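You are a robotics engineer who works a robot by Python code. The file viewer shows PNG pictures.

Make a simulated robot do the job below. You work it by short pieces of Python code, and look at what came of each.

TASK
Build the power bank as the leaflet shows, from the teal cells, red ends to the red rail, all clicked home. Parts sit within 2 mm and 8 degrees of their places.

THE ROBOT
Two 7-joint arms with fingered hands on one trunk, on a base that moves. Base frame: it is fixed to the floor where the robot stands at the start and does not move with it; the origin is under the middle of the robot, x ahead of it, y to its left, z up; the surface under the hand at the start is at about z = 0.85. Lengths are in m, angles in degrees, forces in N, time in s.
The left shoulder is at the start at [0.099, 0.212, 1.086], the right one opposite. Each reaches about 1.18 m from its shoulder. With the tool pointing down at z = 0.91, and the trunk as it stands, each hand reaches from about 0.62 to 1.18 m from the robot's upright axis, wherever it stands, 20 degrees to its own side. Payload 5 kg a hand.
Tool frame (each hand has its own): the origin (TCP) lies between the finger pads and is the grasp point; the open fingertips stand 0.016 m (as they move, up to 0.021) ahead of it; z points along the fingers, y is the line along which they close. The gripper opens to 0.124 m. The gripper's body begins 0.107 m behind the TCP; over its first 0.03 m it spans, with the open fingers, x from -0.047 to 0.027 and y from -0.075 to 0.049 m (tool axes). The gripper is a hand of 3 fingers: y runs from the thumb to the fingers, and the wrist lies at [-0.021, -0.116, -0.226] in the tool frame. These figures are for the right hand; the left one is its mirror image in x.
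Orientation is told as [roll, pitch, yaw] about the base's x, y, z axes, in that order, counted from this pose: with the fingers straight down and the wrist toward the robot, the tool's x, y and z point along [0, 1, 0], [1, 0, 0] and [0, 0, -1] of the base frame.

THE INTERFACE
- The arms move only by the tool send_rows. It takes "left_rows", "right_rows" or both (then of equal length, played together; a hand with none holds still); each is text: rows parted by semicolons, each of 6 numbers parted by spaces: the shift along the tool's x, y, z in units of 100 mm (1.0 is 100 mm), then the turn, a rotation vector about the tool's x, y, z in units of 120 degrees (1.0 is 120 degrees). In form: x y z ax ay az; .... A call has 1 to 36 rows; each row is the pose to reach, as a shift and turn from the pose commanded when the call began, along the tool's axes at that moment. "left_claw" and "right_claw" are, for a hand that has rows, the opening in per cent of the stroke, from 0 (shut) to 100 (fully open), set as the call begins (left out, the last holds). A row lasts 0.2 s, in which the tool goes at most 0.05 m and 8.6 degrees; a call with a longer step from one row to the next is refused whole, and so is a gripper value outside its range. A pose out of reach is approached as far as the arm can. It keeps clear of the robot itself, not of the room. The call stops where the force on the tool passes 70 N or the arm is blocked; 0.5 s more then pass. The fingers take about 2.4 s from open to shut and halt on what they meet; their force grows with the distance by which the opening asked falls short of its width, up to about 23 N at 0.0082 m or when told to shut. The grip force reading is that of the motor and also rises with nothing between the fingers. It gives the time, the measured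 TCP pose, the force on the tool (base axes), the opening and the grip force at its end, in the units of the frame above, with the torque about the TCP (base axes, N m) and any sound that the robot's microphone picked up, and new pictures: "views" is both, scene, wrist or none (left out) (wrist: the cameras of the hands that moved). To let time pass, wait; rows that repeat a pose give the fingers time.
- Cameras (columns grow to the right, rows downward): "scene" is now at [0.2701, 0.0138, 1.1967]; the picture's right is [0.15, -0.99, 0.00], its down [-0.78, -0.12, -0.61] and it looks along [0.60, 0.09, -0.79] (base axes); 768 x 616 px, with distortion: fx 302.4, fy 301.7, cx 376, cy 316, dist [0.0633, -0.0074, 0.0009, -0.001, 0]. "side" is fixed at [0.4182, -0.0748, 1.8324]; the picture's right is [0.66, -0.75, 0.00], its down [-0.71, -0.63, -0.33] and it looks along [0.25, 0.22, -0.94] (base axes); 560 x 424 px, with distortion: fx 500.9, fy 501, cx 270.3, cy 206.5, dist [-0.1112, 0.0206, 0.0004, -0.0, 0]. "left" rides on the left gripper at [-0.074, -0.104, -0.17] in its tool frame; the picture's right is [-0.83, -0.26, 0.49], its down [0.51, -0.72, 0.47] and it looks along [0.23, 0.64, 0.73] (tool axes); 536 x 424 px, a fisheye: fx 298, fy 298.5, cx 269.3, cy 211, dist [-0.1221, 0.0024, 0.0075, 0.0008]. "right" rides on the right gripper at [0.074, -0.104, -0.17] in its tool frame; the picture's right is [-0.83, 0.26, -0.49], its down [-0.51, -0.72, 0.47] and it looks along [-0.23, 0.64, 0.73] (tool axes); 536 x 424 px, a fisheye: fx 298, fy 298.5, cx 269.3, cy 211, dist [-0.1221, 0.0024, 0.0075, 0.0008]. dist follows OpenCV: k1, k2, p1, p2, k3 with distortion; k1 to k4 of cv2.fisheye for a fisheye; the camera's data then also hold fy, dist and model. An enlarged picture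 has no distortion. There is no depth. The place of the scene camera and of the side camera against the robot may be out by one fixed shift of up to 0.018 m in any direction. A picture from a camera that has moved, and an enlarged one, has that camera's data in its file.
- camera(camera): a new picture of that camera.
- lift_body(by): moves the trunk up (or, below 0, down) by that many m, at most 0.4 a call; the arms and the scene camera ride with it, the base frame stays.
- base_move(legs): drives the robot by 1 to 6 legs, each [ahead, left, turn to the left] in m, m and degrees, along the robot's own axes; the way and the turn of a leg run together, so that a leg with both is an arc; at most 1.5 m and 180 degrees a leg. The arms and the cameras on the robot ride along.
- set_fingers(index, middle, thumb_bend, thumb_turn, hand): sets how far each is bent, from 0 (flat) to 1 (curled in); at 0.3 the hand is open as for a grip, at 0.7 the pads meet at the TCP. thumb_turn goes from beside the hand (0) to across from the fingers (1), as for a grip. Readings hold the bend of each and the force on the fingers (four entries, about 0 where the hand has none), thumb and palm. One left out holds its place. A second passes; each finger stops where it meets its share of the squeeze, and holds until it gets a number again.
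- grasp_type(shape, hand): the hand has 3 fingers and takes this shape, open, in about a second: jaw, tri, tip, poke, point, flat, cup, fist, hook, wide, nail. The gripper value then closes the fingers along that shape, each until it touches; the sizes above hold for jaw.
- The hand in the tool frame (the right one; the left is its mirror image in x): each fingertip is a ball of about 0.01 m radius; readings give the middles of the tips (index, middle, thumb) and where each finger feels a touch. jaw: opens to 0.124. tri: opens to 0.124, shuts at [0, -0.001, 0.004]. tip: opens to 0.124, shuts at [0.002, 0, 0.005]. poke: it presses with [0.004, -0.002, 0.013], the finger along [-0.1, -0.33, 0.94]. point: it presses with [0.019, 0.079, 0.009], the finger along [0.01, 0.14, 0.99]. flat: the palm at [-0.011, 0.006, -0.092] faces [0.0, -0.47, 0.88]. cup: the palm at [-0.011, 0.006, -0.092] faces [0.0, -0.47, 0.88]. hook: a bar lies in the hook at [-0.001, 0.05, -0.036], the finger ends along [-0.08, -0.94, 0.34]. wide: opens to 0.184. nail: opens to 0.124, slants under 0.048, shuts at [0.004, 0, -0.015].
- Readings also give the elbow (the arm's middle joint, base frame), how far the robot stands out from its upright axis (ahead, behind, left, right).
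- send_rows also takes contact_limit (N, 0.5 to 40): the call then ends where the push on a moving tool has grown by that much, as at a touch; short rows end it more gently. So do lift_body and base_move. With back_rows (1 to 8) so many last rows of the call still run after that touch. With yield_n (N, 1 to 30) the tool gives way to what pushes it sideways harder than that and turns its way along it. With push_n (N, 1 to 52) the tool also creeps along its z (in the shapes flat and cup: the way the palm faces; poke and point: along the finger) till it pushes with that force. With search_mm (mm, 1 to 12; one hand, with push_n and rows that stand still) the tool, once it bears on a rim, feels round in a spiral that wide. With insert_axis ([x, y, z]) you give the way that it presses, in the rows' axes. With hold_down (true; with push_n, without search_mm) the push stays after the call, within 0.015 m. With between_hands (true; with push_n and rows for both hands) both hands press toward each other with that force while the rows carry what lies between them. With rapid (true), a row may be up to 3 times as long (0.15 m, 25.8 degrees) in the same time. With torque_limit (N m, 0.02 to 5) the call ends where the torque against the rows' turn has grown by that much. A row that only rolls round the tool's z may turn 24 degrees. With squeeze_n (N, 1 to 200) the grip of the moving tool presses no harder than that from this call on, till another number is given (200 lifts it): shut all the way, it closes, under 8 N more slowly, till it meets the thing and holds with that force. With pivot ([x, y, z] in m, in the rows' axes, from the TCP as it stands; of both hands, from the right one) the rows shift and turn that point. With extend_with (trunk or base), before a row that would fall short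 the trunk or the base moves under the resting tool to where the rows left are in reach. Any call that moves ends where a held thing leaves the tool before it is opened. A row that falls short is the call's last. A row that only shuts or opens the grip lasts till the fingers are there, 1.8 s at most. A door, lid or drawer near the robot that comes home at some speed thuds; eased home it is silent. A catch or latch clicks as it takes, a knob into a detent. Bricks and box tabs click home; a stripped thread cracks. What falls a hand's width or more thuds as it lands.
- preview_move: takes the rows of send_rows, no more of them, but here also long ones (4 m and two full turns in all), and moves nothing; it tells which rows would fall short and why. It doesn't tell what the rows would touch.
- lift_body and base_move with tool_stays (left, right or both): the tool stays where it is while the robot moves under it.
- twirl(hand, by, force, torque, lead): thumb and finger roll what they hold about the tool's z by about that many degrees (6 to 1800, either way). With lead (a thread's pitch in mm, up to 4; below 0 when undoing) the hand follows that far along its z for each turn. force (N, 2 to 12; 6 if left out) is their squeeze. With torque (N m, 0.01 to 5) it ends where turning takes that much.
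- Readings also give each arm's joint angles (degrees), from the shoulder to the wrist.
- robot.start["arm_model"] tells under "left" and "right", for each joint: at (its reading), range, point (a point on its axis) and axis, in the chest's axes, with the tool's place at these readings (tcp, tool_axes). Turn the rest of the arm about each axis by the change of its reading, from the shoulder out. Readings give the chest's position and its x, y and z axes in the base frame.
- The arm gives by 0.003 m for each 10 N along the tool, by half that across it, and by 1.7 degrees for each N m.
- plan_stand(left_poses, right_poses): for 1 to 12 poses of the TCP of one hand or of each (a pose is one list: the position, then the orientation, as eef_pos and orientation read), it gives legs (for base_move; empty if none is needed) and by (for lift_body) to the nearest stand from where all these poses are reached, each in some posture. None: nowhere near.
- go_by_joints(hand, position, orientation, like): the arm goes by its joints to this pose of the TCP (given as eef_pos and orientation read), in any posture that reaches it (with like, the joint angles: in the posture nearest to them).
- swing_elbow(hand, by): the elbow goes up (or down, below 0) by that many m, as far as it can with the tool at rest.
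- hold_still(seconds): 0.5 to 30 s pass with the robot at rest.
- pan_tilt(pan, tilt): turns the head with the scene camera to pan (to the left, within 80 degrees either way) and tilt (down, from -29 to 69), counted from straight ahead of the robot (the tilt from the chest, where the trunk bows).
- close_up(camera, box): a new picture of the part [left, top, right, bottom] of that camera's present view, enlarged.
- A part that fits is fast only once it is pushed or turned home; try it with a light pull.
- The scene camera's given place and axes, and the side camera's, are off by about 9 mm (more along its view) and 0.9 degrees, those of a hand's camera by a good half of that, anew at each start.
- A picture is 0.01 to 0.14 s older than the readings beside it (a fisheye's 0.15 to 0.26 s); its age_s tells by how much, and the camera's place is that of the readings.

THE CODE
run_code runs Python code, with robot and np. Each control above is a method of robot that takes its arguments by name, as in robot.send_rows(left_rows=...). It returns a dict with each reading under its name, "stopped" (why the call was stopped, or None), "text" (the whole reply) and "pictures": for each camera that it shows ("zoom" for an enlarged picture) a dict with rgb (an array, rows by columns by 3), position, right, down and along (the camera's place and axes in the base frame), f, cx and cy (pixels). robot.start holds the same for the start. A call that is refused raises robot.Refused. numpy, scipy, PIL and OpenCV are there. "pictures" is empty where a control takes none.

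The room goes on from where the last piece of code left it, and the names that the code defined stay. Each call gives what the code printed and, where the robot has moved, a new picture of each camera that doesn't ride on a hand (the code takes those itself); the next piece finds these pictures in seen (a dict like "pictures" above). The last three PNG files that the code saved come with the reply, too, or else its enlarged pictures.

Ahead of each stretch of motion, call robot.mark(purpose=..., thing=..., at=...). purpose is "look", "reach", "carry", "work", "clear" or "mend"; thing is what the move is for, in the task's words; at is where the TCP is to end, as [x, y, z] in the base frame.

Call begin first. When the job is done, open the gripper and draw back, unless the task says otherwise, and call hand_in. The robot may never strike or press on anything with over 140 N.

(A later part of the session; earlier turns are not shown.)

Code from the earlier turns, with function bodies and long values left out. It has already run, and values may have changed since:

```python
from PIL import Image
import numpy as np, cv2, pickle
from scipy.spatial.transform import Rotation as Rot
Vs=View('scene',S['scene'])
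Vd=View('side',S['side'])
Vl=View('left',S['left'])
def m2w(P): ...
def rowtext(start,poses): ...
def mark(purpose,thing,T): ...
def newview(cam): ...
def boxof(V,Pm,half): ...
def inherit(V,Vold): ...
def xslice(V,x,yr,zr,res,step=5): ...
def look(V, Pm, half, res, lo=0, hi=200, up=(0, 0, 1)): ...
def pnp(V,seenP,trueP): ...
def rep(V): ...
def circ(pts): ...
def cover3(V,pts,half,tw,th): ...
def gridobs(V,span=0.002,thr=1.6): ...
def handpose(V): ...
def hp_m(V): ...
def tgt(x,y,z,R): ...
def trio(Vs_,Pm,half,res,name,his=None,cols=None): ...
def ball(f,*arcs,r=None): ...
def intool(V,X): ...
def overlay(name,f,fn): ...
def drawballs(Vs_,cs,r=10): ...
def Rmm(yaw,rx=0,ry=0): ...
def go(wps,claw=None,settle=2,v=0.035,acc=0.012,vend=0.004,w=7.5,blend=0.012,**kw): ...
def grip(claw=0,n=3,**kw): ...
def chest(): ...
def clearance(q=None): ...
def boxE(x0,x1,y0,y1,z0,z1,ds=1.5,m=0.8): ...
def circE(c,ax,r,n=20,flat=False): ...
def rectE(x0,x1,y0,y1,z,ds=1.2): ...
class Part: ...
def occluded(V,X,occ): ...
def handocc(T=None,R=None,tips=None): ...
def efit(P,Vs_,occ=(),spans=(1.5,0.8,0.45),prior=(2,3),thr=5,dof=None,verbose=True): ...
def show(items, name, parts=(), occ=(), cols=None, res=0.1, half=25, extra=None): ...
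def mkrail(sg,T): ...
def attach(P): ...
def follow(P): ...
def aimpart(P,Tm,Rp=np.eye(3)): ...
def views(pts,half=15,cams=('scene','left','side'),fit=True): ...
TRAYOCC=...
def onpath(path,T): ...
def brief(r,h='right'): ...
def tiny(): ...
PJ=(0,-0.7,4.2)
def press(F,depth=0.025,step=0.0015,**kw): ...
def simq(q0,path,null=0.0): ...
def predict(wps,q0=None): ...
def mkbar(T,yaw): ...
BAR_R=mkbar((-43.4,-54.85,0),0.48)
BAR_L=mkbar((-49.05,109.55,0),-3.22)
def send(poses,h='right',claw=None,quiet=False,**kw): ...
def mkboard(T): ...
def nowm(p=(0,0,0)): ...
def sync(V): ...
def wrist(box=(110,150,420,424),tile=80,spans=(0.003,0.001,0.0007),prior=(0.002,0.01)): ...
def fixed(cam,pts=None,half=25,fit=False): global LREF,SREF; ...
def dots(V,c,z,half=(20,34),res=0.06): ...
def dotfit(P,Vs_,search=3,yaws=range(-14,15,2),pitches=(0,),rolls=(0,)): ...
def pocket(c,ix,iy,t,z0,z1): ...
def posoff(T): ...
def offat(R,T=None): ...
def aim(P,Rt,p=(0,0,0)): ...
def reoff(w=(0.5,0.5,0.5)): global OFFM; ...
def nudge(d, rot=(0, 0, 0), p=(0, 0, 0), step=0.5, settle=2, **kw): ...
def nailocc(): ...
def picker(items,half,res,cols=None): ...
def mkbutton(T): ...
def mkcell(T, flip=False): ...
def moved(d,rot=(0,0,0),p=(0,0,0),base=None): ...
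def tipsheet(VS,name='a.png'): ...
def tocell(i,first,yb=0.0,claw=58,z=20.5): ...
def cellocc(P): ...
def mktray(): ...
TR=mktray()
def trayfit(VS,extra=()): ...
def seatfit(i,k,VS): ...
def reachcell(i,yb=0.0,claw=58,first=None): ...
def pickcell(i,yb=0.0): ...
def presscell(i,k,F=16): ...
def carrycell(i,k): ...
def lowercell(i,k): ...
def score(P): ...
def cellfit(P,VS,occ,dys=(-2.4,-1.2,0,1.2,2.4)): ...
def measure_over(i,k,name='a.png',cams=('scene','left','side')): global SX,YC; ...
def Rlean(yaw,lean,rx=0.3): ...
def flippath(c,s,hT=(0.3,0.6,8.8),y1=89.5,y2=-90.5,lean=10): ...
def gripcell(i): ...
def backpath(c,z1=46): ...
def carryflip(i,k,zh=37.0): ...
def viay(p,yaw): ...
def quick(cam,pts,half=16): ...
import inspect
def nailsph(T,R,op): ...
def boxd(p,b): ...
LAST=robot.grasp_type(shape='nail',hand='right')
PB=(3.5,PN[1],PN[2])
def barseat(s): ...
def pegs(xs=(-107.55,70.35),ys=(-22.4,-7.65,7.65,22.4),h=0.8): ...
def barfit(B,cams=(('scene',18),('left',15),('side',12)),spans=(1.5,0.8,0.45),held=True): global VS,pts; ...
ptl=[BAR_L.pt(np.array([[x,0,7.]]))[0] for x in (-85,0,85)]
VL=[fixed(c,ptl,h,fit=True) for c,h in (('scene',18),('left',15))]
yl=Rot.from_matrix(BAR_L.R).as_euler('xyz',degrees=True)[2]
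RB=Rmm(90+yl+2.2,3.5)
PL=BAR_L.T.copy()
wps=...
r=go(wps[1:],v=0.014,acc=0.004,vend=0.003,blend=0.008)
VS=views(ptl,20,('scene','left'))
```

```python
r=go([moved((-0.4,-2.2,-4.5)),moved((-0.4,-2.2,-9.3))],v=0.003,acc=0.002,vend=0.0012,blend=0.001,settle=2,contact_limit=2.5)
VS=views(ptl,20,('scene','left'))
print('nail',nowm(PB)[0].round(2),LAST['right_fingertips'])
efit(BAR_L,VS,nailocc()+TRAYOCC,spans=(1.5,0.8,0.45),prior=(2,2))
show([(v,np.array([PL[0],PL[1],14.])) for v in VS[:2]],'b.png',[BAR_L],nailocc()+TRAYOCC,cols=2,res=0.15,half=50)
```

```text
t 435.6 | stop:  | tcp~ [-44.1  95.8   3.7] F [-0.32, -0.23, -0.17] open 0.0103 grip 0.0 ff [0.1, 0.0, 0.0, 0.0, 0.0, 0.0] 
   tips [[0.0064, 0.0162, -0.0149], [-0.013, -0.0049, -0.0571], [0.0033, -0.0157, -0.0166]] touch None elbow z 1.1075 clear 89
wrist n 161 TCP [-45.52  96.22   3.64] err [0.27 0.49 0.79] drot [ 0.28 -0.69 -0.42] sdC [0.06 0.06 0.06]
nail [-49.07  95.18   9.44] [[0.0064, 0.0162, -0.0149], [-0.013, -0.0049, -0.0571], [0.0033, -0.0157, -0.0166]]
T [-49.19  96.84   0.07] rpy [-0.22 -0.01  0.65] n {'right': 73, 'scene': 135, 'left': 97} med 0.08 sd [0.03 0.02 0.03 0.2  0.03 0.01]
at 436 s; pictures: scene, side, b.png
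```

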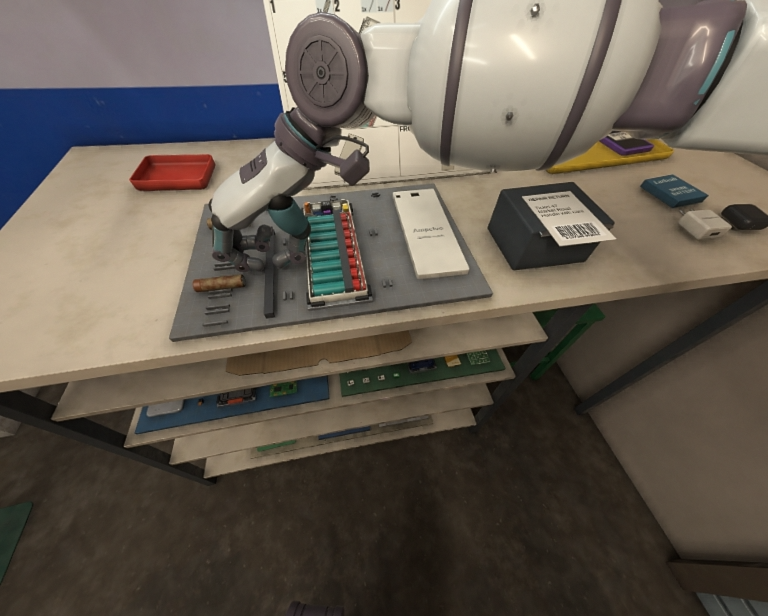

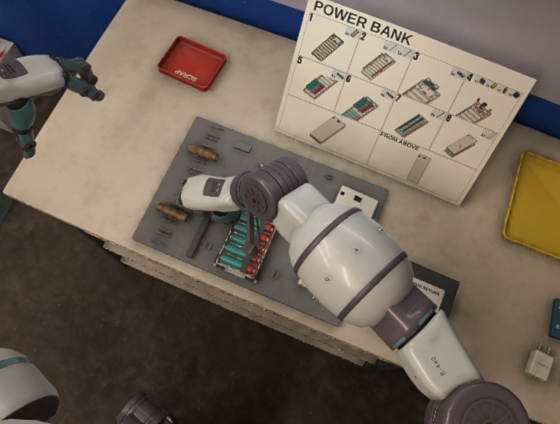

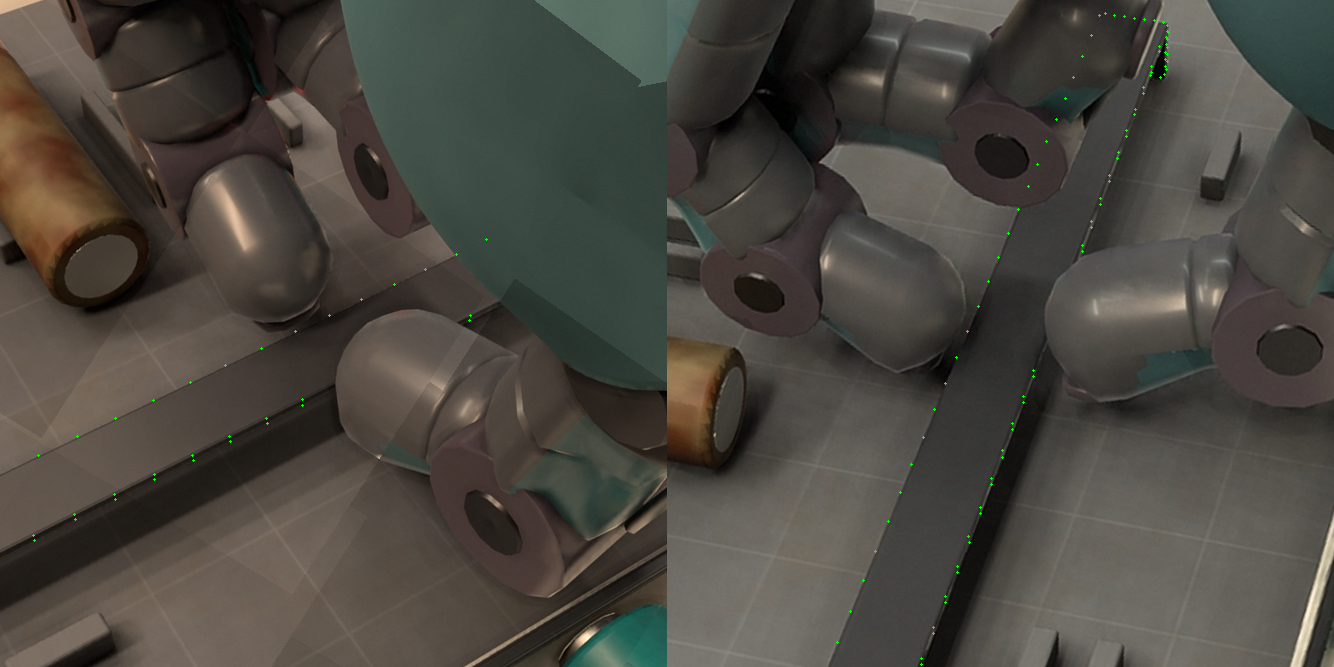

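```python
r=send([moved((0,1.2,-0.35))]*5,claw=0,squeeze_n=6)
VS=views(ptl,20,('scene','left'))
print('nail',nowm(PB)[0].round(2),LAST['right_fingertips'])
efit(BAR_L,VS,nailocc()+TRAYOCC,spans=(3,2,1.2,0.8,0.45),prior=(2,3))
attach(BAR_L); print(BAR_L.hT.round(2), BAR_L.hR.round(3))
show([(v,np.array([PL[0],PL[1],14.])) for v in VS[:2]],'b.png',[BAR_L],nailocc()+TRAYOCC,cols=2,res=0.1,half=30)
```

```text
t 437.0 | stop:  | tcp~ [-44.7  97.2   2.4] F [0.2, -0.02, 1.67] open 0.0036 grip 5.4 ff [6.1, 0.0, 0.1, 0.1, 7.3, 0.0] 
   tips [[0.0061, 0.0105, -0.014], [-0.0123, -0.0047, -0.0654], [0.0034, -0.0134, -0.0167]] touch [[0.0002, 0.0036, -0.0053], None, [0.0031, -0.0066, -0.0082]] elbow z 1.1099 clear 90
wrist n 171 TCP [-44.77  97.45   3.51] err [1.02 0.52 1.01] drot [ 0.24 -0.69 -0.38] sdC [0.06 0.06 0.05]
nail [-48.32  96.42   9.31] [[0.0061, 0.0105, -0.014], [-0.0123, -0.0047, -0.0654], [0.0034, -0.0134, -0.0167]]
T [-49.58  96.47   0.19] rpy [ 0.93 -0.01 -0.47] n {'right': 66, 'scene': 134, 'left': 121} med 0.08 sd [0.02 0.01 0.03 0.2  0.02 0.01]
[ 4.9  -0.98  3.18] [[-0.999 -0.052 -0.014]
 [-0.052  0.997  0.048]
 [ 0.012  0.049 -0.999]]
at 437 s; pictures: scene, side, b.png
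```

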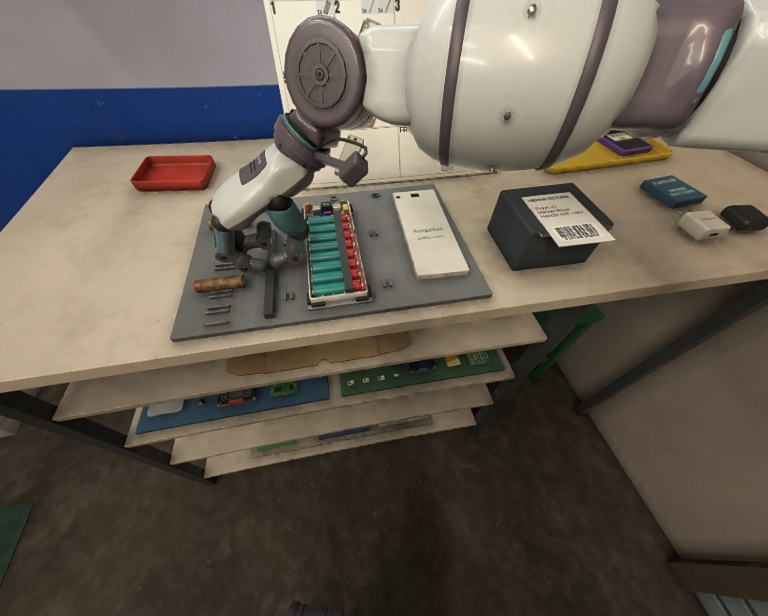

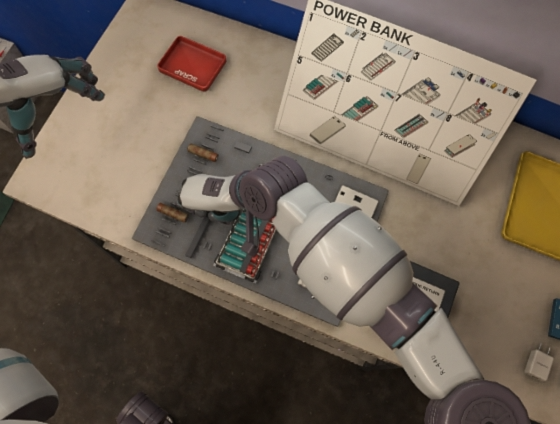

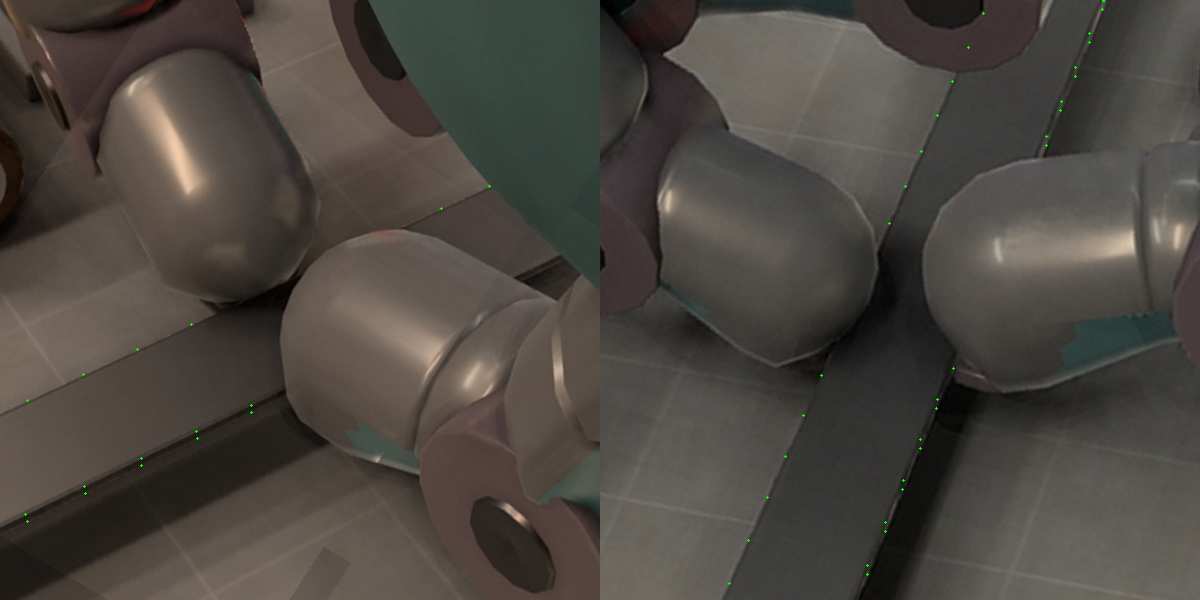

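```python
def barseat(s): return TR.pt(np.array([[-18.55,s*15.0,17.4]]))[0]
S=barseat(1); print(S)
reoff((0.4,0.3,0.5))
Rp=Rot.from_euler('xyz',[-1.5,0,-0.07],degrees=True).as_matrix()
wps=[moved((0,0,30)),aimpart(BAR_L,[S[0]-6,75,38],Rp),aimpart(BAR_L,[S[0],S[1],36],Rp),aimpart(BAR_L,[S[0],S[1],24.5],Rp)]
predict(wps)
mark('carry','left bar',aimpart(BAR_L,S,Rp)[0])
r=go(wps,v=0.012,acc=0.004,vend=0.002,blend=0.008)
barfit(BAR_L,spans=(2.5,1.5,0.8,0.45))
trayfit(VS,extra=nailocc())
print(LAST['right_fingertips'])
```

```text
[-38.9314  15.5469  17.4   ]
pred q [130.  24. -92. 101. 117. -58. -42.] elbow z 1.127 min clear 105 min margin 39 err 0.0000
t 440.3 | stop:  | tcp~ [-34.9  16.4  28.1] F [-0.03, 0.06, -0.2] open 0.0033 grip 5.3 ff [4.7, 0.1, 0.0, 0.0, 8.2, 0.1] 
   tips [[0.0061, 0.0105, -0.014], [-0.0134, -0.0034, -0.0687], [0.0034, -0.0124, -0.0157]] touch [[0.001, 0.0049, -0.0061], None, [0.003, -0.0068, -0.0076]] elbow z 1.1203 clear 105
wrist n 261 TCP [-35.02  17.05  28.05] err [-0.89  0.35  0.29] drot [ 0.37 -0.32 -0.44] sdC [0.03 0.05 0.05]
T [-40.17  15.84  24.3 ] rpy [-0.59 -0.05 -0.91] n {'right': 66, 'scene': 88, 'left': 122, 'side': 85} med 0.12 sd [0.02 0.02 0.04 0.31 0.03 0.02]
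ends in tray [[-108.83, 16.6, 24.23], [69.25, 13.98, 24.37]] nail [-38.6   16.23  33.87]
T [-20.29   0.21   0.  ] rpy [0.   0.   0.11] n {'right': 429, 'scene': 217, 'left': 398, 'side': 330} med 0.13 sd [0.01 0.01 2.   3.   3.   0.01]
[[0.0061, 0.0105, -0.014], [-0.0134, -0.0034, -0.0687], [0.0034, -0.0124, -0.0157]]
at 440 s; pictures: scene, side, b.png
```

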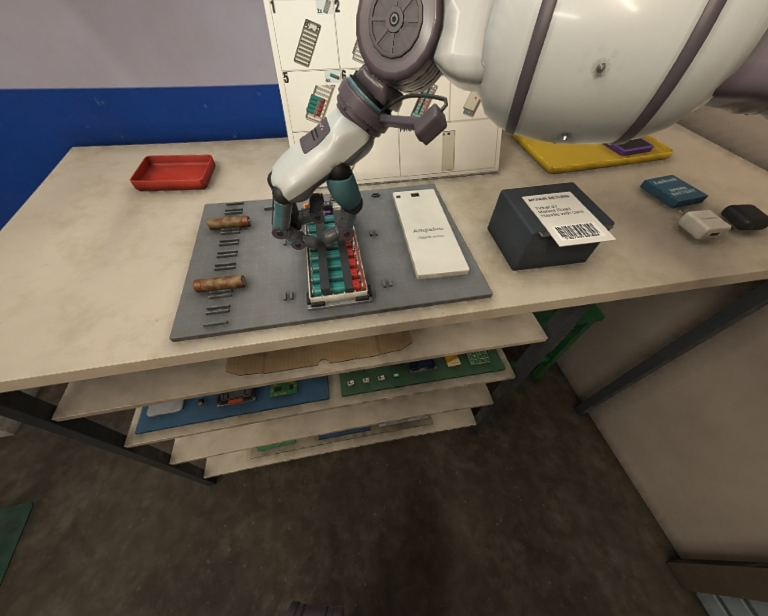

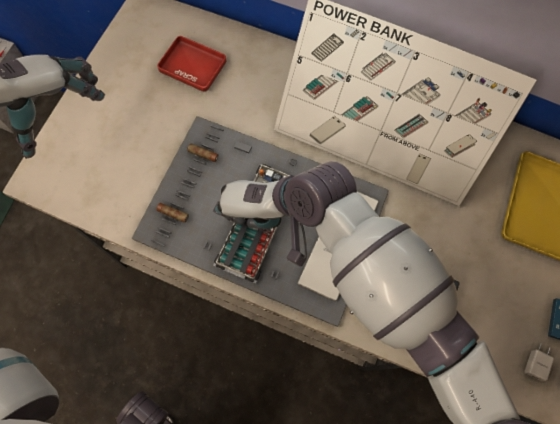

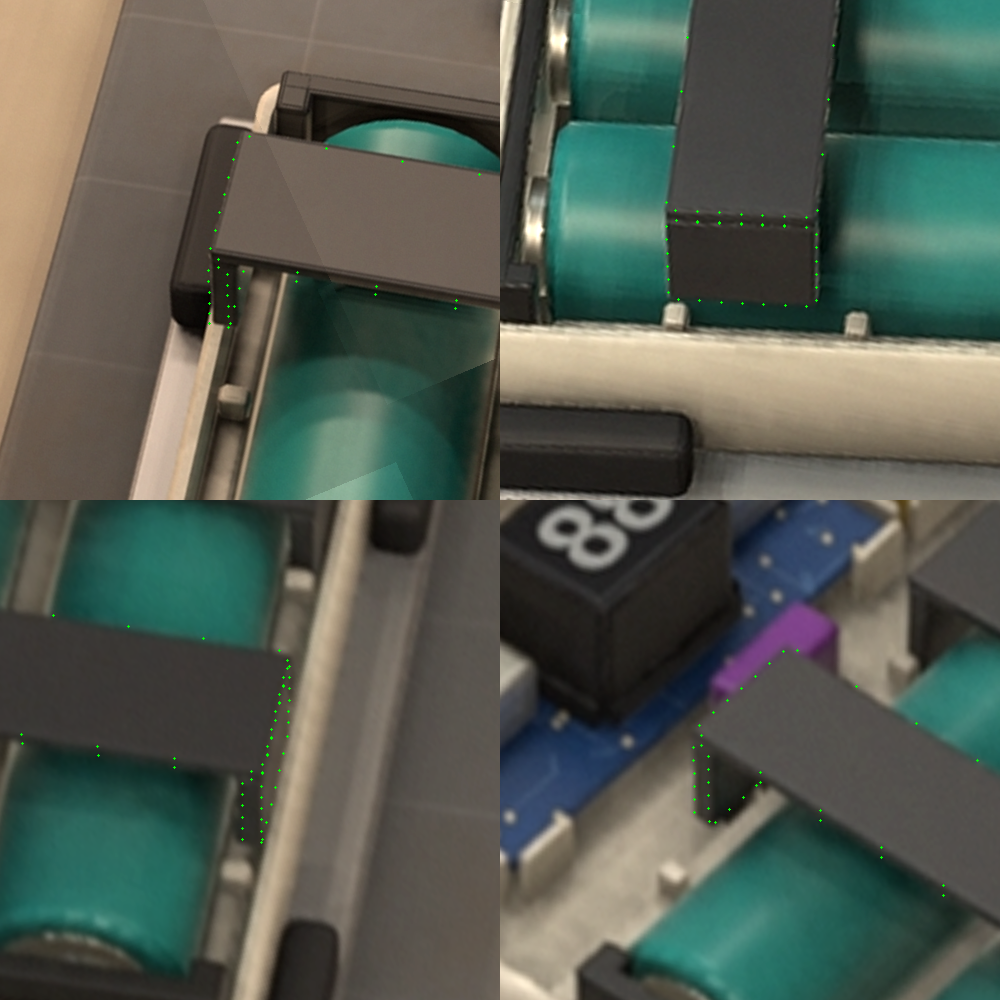

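```python
attach(BAR_L); S=barseat(1); d=S-BAR_L.T; print(d)
r=go([moved((d[0]*0.85,d[1]*0.8,-2.3),(0,0,1.0),BAR_L.hT)],v=0.0012,acc=0.0012,vend=0.001,w=0.6,settle=2,contact_limit=1.5)
barfit(BAR_L)
```

```text
[ 1.3032 -0.6574 -6.9037]
t 441.5 | stop:  | tcp~ [-32.9  15.7  26.2] F [0.4, 0.03, 0.18] open 0.0033 grip 4.6 ff [4.6, 0.0, 0.1, 0.0, 8.3, 0.0] 
   tips [[0.0061, 0.0105, -0.014], [-0.0134, -0.0034, -0.0687], [0.0034, -0.0124, -0.0157]] touch [[0.0013, 0.0053, -0.0055], None, [0.0038, -0.0063, -0.0064]] elbow z 1.1196 clear 102
wrist n 254 TCP [-32.84  16.39  25.65] err [0.2  0.13 0.19] drot [ 0.41 -0.31 -0.69] sdC [0.04 0.05 0.05]
T [-37.98  15.28  22.23] rpy [-0.93 -0.05 -0.22] n {'right': 67, 'scene': 87, 'left': 117, 'side': 92} med 0.10 sd [0.02 0.02 0.03 0.25 0.03 0.02]
ends in tray [[-106.71, 15.61, 22.16], [71.38, 14.59, 22.3]] nail [-36.4   15.52  31.47]
at 442 s; pictures: scene, side, b.png
```

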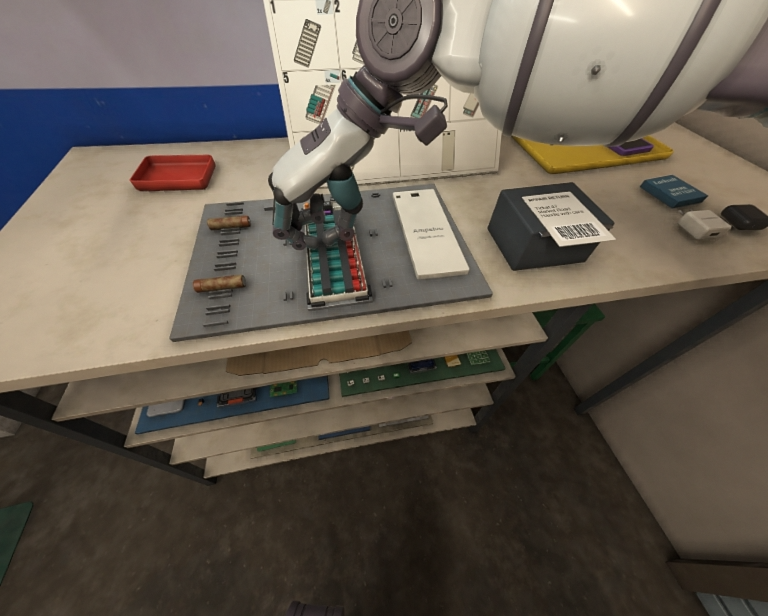

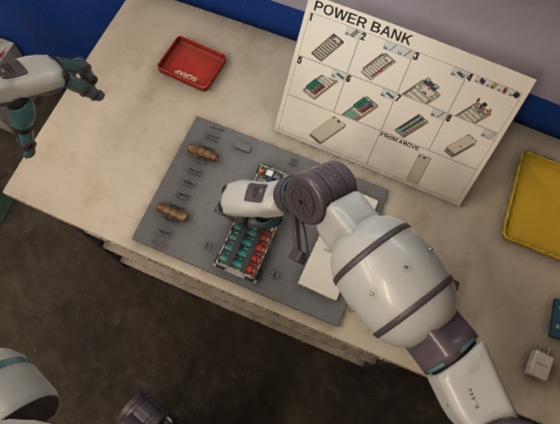

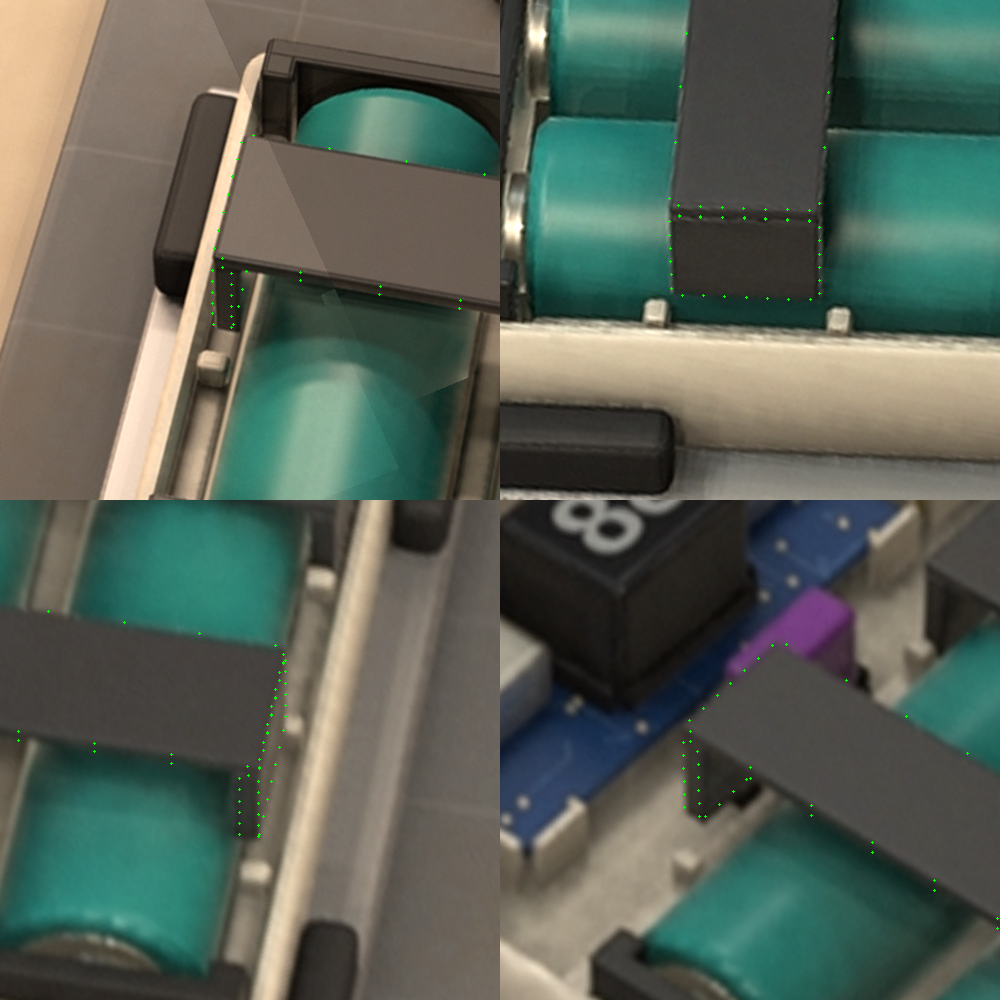

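```python
attach(BAR_L)
r=go([moved((-0.6,-0.05,-0.7),(0,0,0.35),BAR_L.hT),moved((-0.6,-0.05,-5.0),(0,0,0.35),BAR_L.hT)],v=0.001,acc=0.0008,vend=0.0008,w=0.4,blend=0.0002,settle=2,contact_limit=1.8)
barfit(BAR_L)
```

```text
t 443.4 | stop: stopped in row 7 (right hand): the force on the tool changed by as much as was asked; the commanded pose now lies on the row's line, as far along as t | tcp~ [-33.8  16.3  21.5] F [-1.0, -1.2, 0.3] open 0.0031 grip 4.8 ff [4.3, 0.1, 0.0, 0.0, 9.5, 0.2] 
   tips [[0.0061, 0.0105, -0.014], [-0.0134, -0.0034, -0.0687], [0.0034, -0.0124, -0.0157]] touch [[0.0008, 0.0047, -0.0057], None, [0.0025, -0.0071, -0.0067]] elbow z 1.114 clear 98
   >> ['heard: snap']
wrist n 230 TCP [-33.71  16.56  20.97] err [-0.08  0.32 -0.52] drot [ 0.41 -0.29 -0.56] sdC [0.03 0.05 0.05]
T [-38.9   15.58  17.48] rpy [-0.06 -0.01  0.06] n {'right': 66, 'scene': 79, 'left': 124, 'side': 86} med 0.09 sd [0.02 0.02 0.03 0.23 0.03 0.02]
ends in tray [[-107.63, 15.48, 17.47], [70.47, 15.32, 17.48]] nail [-37.27  15.66  26.79]
at 443 s; pictures: scene, side, b.png
```

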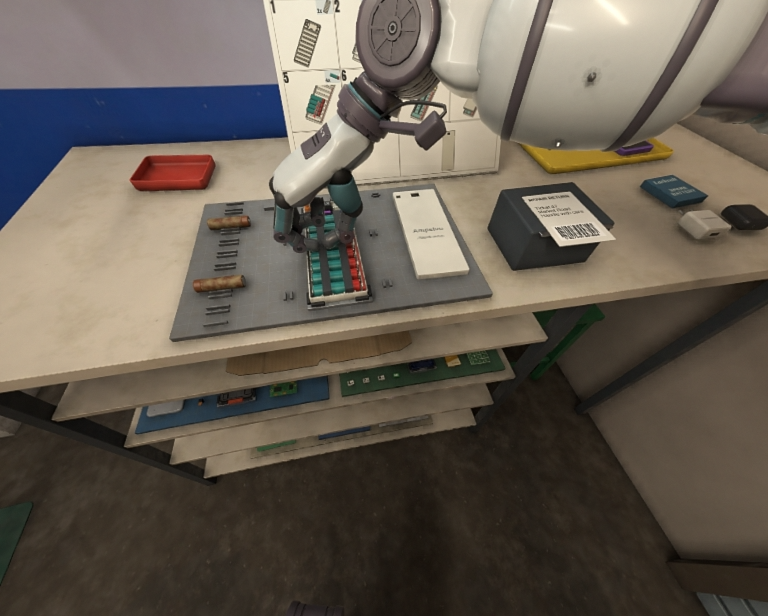

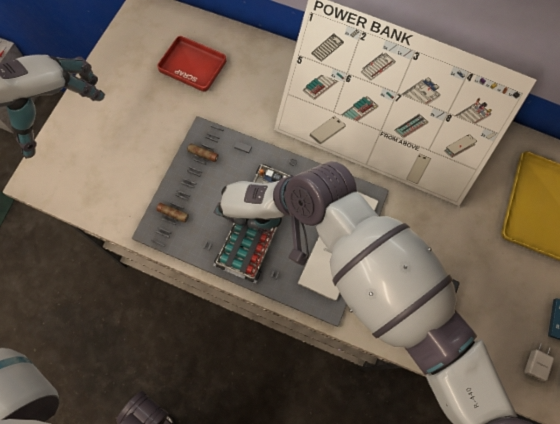

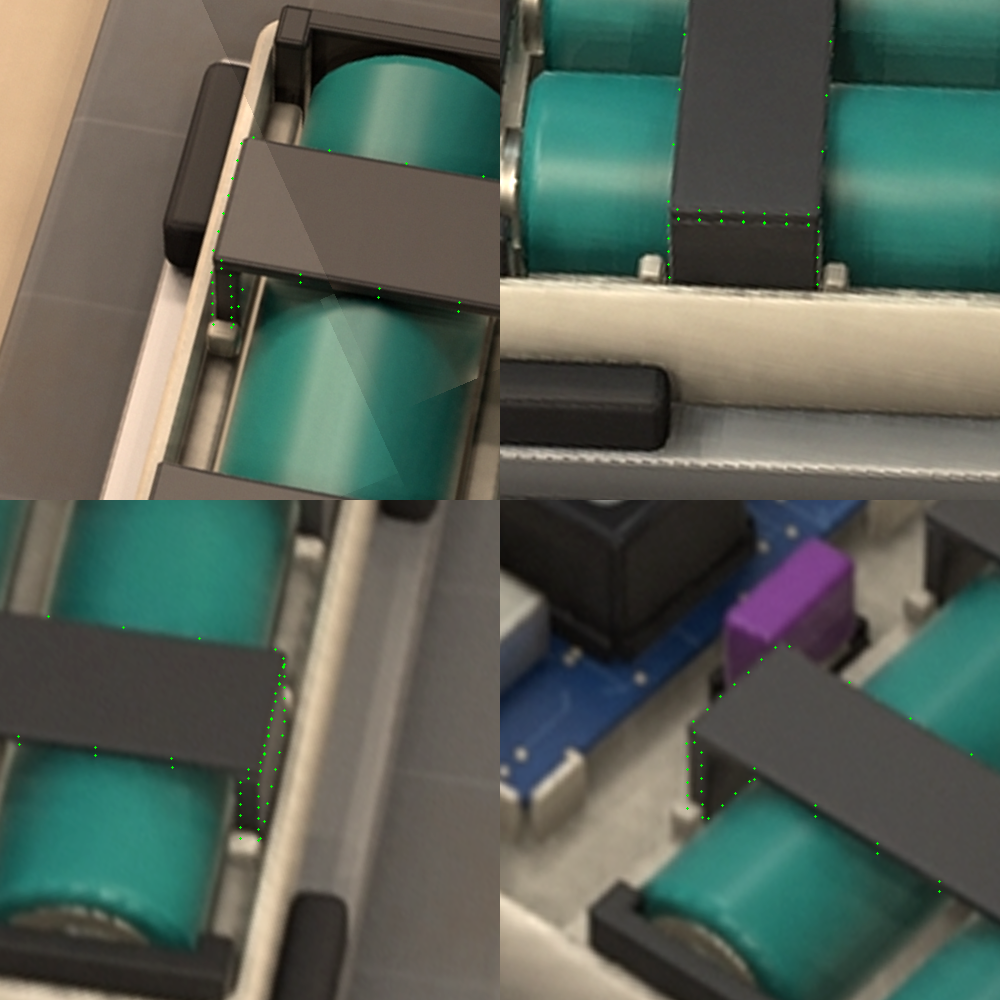

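```python
ptd=[np.array([x,y,6.]) for x in (-100,0,110) for y in (-125,-200)]
VD=[fixed('scene',ptd+[np.array([95,-160,10.]),np.array([-100,-160,5.])],22,fit=True),fixed('left',ptd,16,fit=True),fixed('side',ptd,14)]
show([(VD[0],np.array([-102,-160,5.])),(VD[0],np.array([95,-166,10.])),(VD[1],np.array([-102,-150,5.])),(VD[1],np.array([95,-156,10.]))],'b.png',cols=2,res=0.16,half=52)
z=robot.close_up(camera='side',box=[285,10,535,200])['pictures']['zoom']['rgb']; Image.fromarray(z).save('c.png'); print(z.shape)
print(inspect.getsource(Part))
```

```text
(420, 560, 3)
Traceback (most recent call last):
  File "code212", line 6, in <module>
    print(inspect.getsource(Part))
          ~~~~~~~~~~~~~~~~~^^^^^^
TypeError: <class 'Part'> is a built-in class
at 443 s; pictures: b.png, c.png
```

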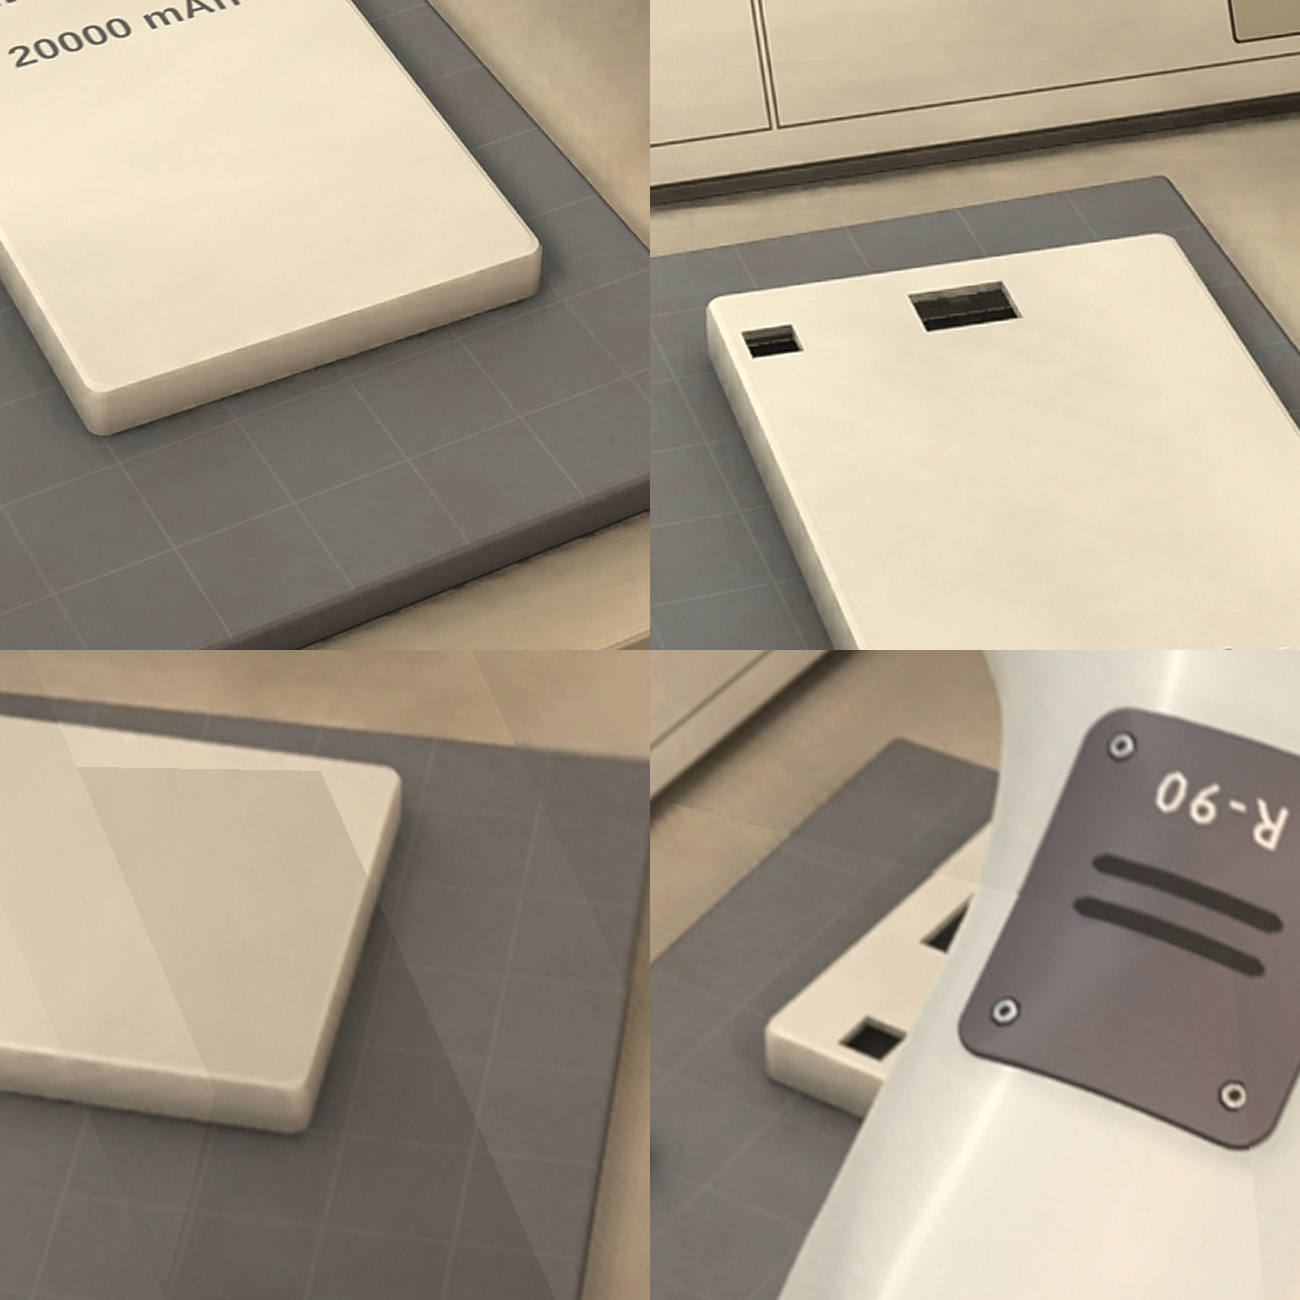

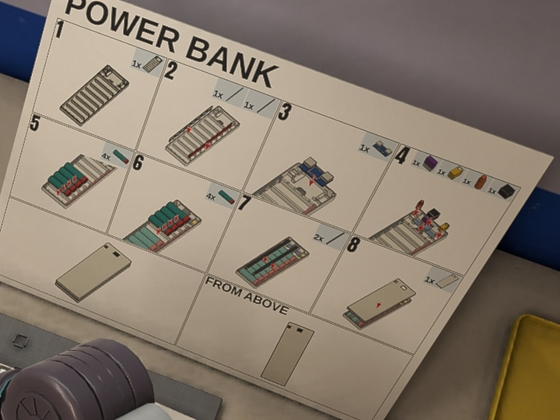

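```python
def lidE(L=110.75,Wd=39.55,H=10.2,c=4,holes=()):
    E=[]; ex,ey,ez=np.eye(3)
    for z,nz in ((H,ez),(0,-ez)):
        for sg in (1,-1):
            for x in np.arange(-L+c,L-c+0.01,2.5): E.append((np.array([x,sg*Wd,z]),ex,nz,sg*ey))
            for y in np.arange(-Wd+c,Wd-c+0.01,1.5): E.append((np.array([sg*L,y,z]),ey,nz,sg*ex))
    for h in holes: E+=rectE(*h,H,0.8)
    return E
def mklid(T,R,**k):
    P=Part(boxes=[[-110.7,110.7,-39.5,39.5,0,k.get('H',10.2)-0.05]]); P.E=lidE(**k); P.T=np.array(T,float); P.R=R.copy(); return P
LD=mklid((4.9,-162.3,0),Rot.from_euler('z',-2.1,degrees=True).as_matrix())
efit(LD,[Vs,Vd,Vl],(),spans=(1.5,0.8,0.45))
efit(LD,VD,handocc(),spans=(1.0,0.6,0.45))
def resid(P):
    out={}
    for p,t,C,D,w,Vv in P.OB:
        n=np.cross(P.R@t,D); n/=np.linalg.norm(n); e=-(P.T+P.R@p-C)@n
        key=(Vv.cam,'x' if abs(t[0])>.9 else 'y' if abs(t[1])>.9 else 'z',round(p[1] if abs(t[0])>.9 else p[0],1),round(p[2],1))
        nl=P.R.T@n; k=1 if abs(t[0])>.9 else 0
        out.setdefault(key,[]).append((e*np.sign(nl[k]),abs(nl[k]),nl[2]*np.sign(nl[k])))
    for k in sorted(out): a=np.array(out[k]); print(k,len(a),np.median(a,0).round(2))
resid(LD)
xs=np.arange(80,115,0.05); ys=np.arange(42,-42,-0.1)
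def rectl(Vv,P,z,xr,yr,res):
    X,Y=np.meshgrid(np.arange(xr[1],xr[0],-res),np.arange(yr[1],yr[0],-res),indexing='ij')
    Pm=P.pt(np.stack([X,Y,X*0+z],-1).reshape(-1,3)).reshape(X.shape+(3,)); return Vv.sample(m2w(Pm/1000))
im=rectl(VD[0],LD,10.2,(80,115),(-42,42),0.07); Image.fromarray(im.astype(np.uint8)).save('b.png')
g=im.mean(2)
```

```text
T [   5.18 -162.53   -0.53] rpy [-0.15  0.03 -2.25] n {'scene': 402, 'side': 301, 'left': 400} med 0.06 sd [0.01 0.01 0.02 0.02 0.01 0.01]
T [   5.1  -162.41   -0.48] rpy [-0.1   0.08 -2.29] n {'scene': 402, 'left': 263, 'side': 188} med 0.05 sd [0.01 0.01 0.02 0.02 0.01 0.01]
('left', 'x', np.float64(-39.6), np.float64(10.2)) 48 [ 0.02  0.64 -0.76]
('left', 'x', np.float64(39.6), np.float64(0.0)) 37 [ 0.16  0.72 -0.7 ]
('left', 'x', np.float64(39.6), np.float64(10.2)) 40 [ 0.01  0.71 -0.7 ]
('left', 'y', np.float64(-110.8), np.float64(0.0)) 48 [-0.05  0.98  0.21]
('left', 'y', np.float64(-110.8), np.float64(10.2)) 48 [0.06 0.98 0.21]
('left', 'y', np.float64(110.8), np.float64(10.2)) 42 [-0.01  0.8   0.6 ]
('scene', 'x', np.float64(-39.6), np.float64(10.2)) 86 [-0.02  0.87 -0.49]
('scene', 'x', np.float64(39.6), np.float64(0.0)) 86 [ 0.03  0.95 -0.3 ]
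('scene', 'x', np.float64(39.6), np.float64(10.2)) 86 [-0.04  0.95 -0.31]
('scene', 'y', np.float64(-110.8), np.float64(0.0)) 48 [0.45 0.73 0.68]
('scene', 'y', np.float64(-110.8), np.float64(10.2)) 48 [-0.03  0.72  0.69]
('scene', 'y', np.float64(110.8), np.float64(10.2)) 48 [-0.    0.52  0.85]
('side', 'x', np.float64(-39.6), np.float64(10.2)) 18 [-0.31  1.   -0.06]
('side', 'x', np.float64(39.6), np.float64(10.2)) 43 [0.31 1.   0.03]
('side', 'y', np.float64(-110.8), np.float64(0.0)) 48 [-0.08  0.98  0.19]
('side', 'y', np.float64(-110.8), np.float64(10.2)) 48 [0.07 0.98 0.19]
('side', 'y', np.float64(110.8), np.float64(10.2)) 31 [0.   0.92 0.39]
at 443 s; pictures: b.png
```

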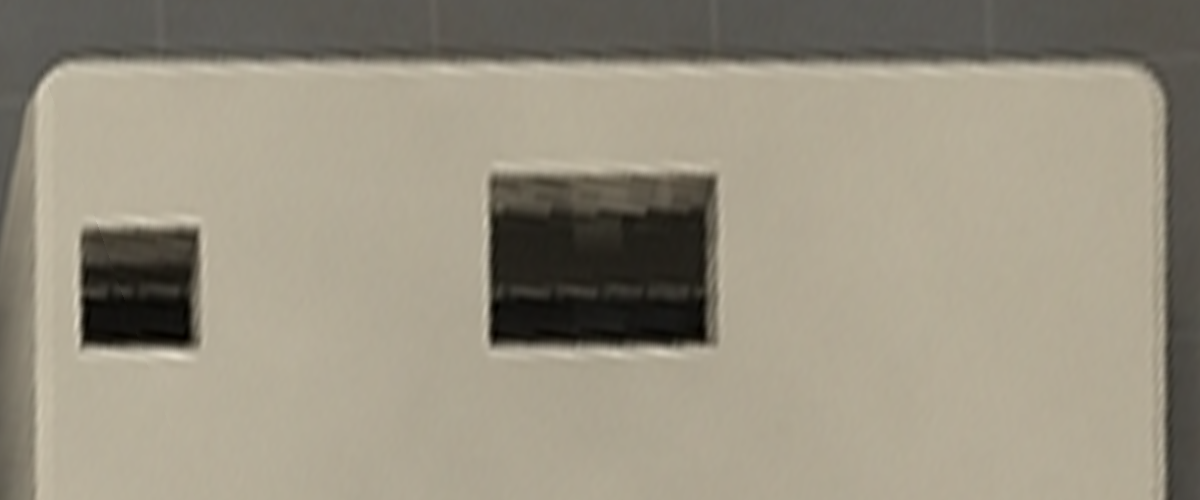

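```python
HOLES=[(90.6,99.0,27.9,36.3),(90.8,102.8,-8.1,7.9)]
LD=mklid((5.1,-162.41,0),Rot.from_euler('z',-2.27,degrees=True).as_matrix(),H=9.7,holes=HOLES)
efit(LD,VD,handocc(),spans=(0.8,0.45))
RL=Rmm(90-2.27); PLD=(-1.5,PJ[1],0)
C0=LD.T.copy()
tgs=[aim((-25,-40,66),RL,PLD),aim((C0[0],C0[1],60),RL,PLD),aim((C0[0],C0[1],34),RL,PLD)]
predict([moved((0,0,36))]+tgs+[aim((C0[0],C0[1],16),RL,PLD)])
```

```text
T [   5.   -162.29    0.18] rpy [-0.07  0.12 -2.35] n {'scene': 512, 'left': 313, 'side': 193} med 0.09 sd [0.02 0.02 0.02 0.02 0.01 0.01]
pred q [128.  36. -91.  95. 121. -66. -54.] elbow z 1.110 min clear 99 min margin 38 err 0.0000
at 443 s; pictures: none, as the robot has not moved
```

```python
mark('clear','left bar',moved((0,0,35))[0])
r=send([moved((0,0,0.6))]*2,claw=9,quiet=True)
r=go([moved((0,0,6)),moved((0,-6,35))],v=0.014,acc=0.004,vend=0.008,blend=0.003,settle=0,quiet=True)
mark('reach','lid',aim((C0[0],C0[1],16),RL,PLD)[0])
LAST=robot.grasp_type(shape='jaw',hand='right')
tgs=[aim((C0[0]-6,C0[1]+22,56),RL,PLD),aim((C0[0],C0[1],48),RL,PLD),aim((C0[0],C0[1],33),RL,PLD)]
r=go(tgs,claw=76,v=0.022,acc=0.006,vend=0.003,blend=0.008)
V=wrist(); sync(V)
print(nowm(PLD)[0].round(2),LAST['right_fingertips'])
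tp=[np.array([x,y,22.]) for x in (-120,-80,-40,0,40,75) for y in (-25,25)]
VT_=[V,fixed('scene',tp+ptd,24,fit=True),fixed('left',tp+ptd,18,fit=True),fixed('side',tp+ptd,16)]
efit(LD,VT_,handocc(),spans=(0.8,0.45))
trayfit(VT_)
show([(VT_[1],np.array([-80,0,22.])),(VT_[1],np.array([45,0,22.])),(VT_[2],np.array([-80,0,22.])),(VT_[2],np.array([45,0,22.]))],'b.png',cols=2,res=0.17,half=60)
```

```text
t 450.7 | stop:  | tcp~ [   1.  -162.5   32.1] F [-0.04, 0.17, -0.07] open 0.095 grip 0.0 ff [0.0, 0.1, 0.0, 0.1, 0.1, 0.1] 
   tips [[0.0078, 0.0572, 0.005], [-0.0163, 0.0574, 0.0052], [0.0003, -0.0583, 0.004]] touch None elbow z 1.1079 clear 103
wrist n 125 TCP [   2.35 -162.21   32.5 ] err [-1.17 -0.68 -0.5 ] drot [ 0.39 -0.15 -0.3 ] sdC [0.09 0.09 0.06]
[   3.82 -162.98   32.5 ] [[0.0078, 0.0572, 0.005], [-0.0163, 0.0574, 0.0052], [0.0003, -0.0583, 0.004]]
T [   5.13 -162.5    -0.02] rpy [-0.    0.06 -2.3 ] n {'right': 239, 'scene': 400, 'left': 403, 'side': 301} med 0.09 sd [0.01 0.01 0.01 0.02 0.01 0.01]
T [-20.02   0.14   0.  ] rpy [0.   0.   0.02] n {'right': 54, 'scene': 321, 'left': 500, 'side': 674} med 0.14 sd [0.01 0.01 2.   3.   3.   0.01]
at 451 s; pictures: scene, side, b.png
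```

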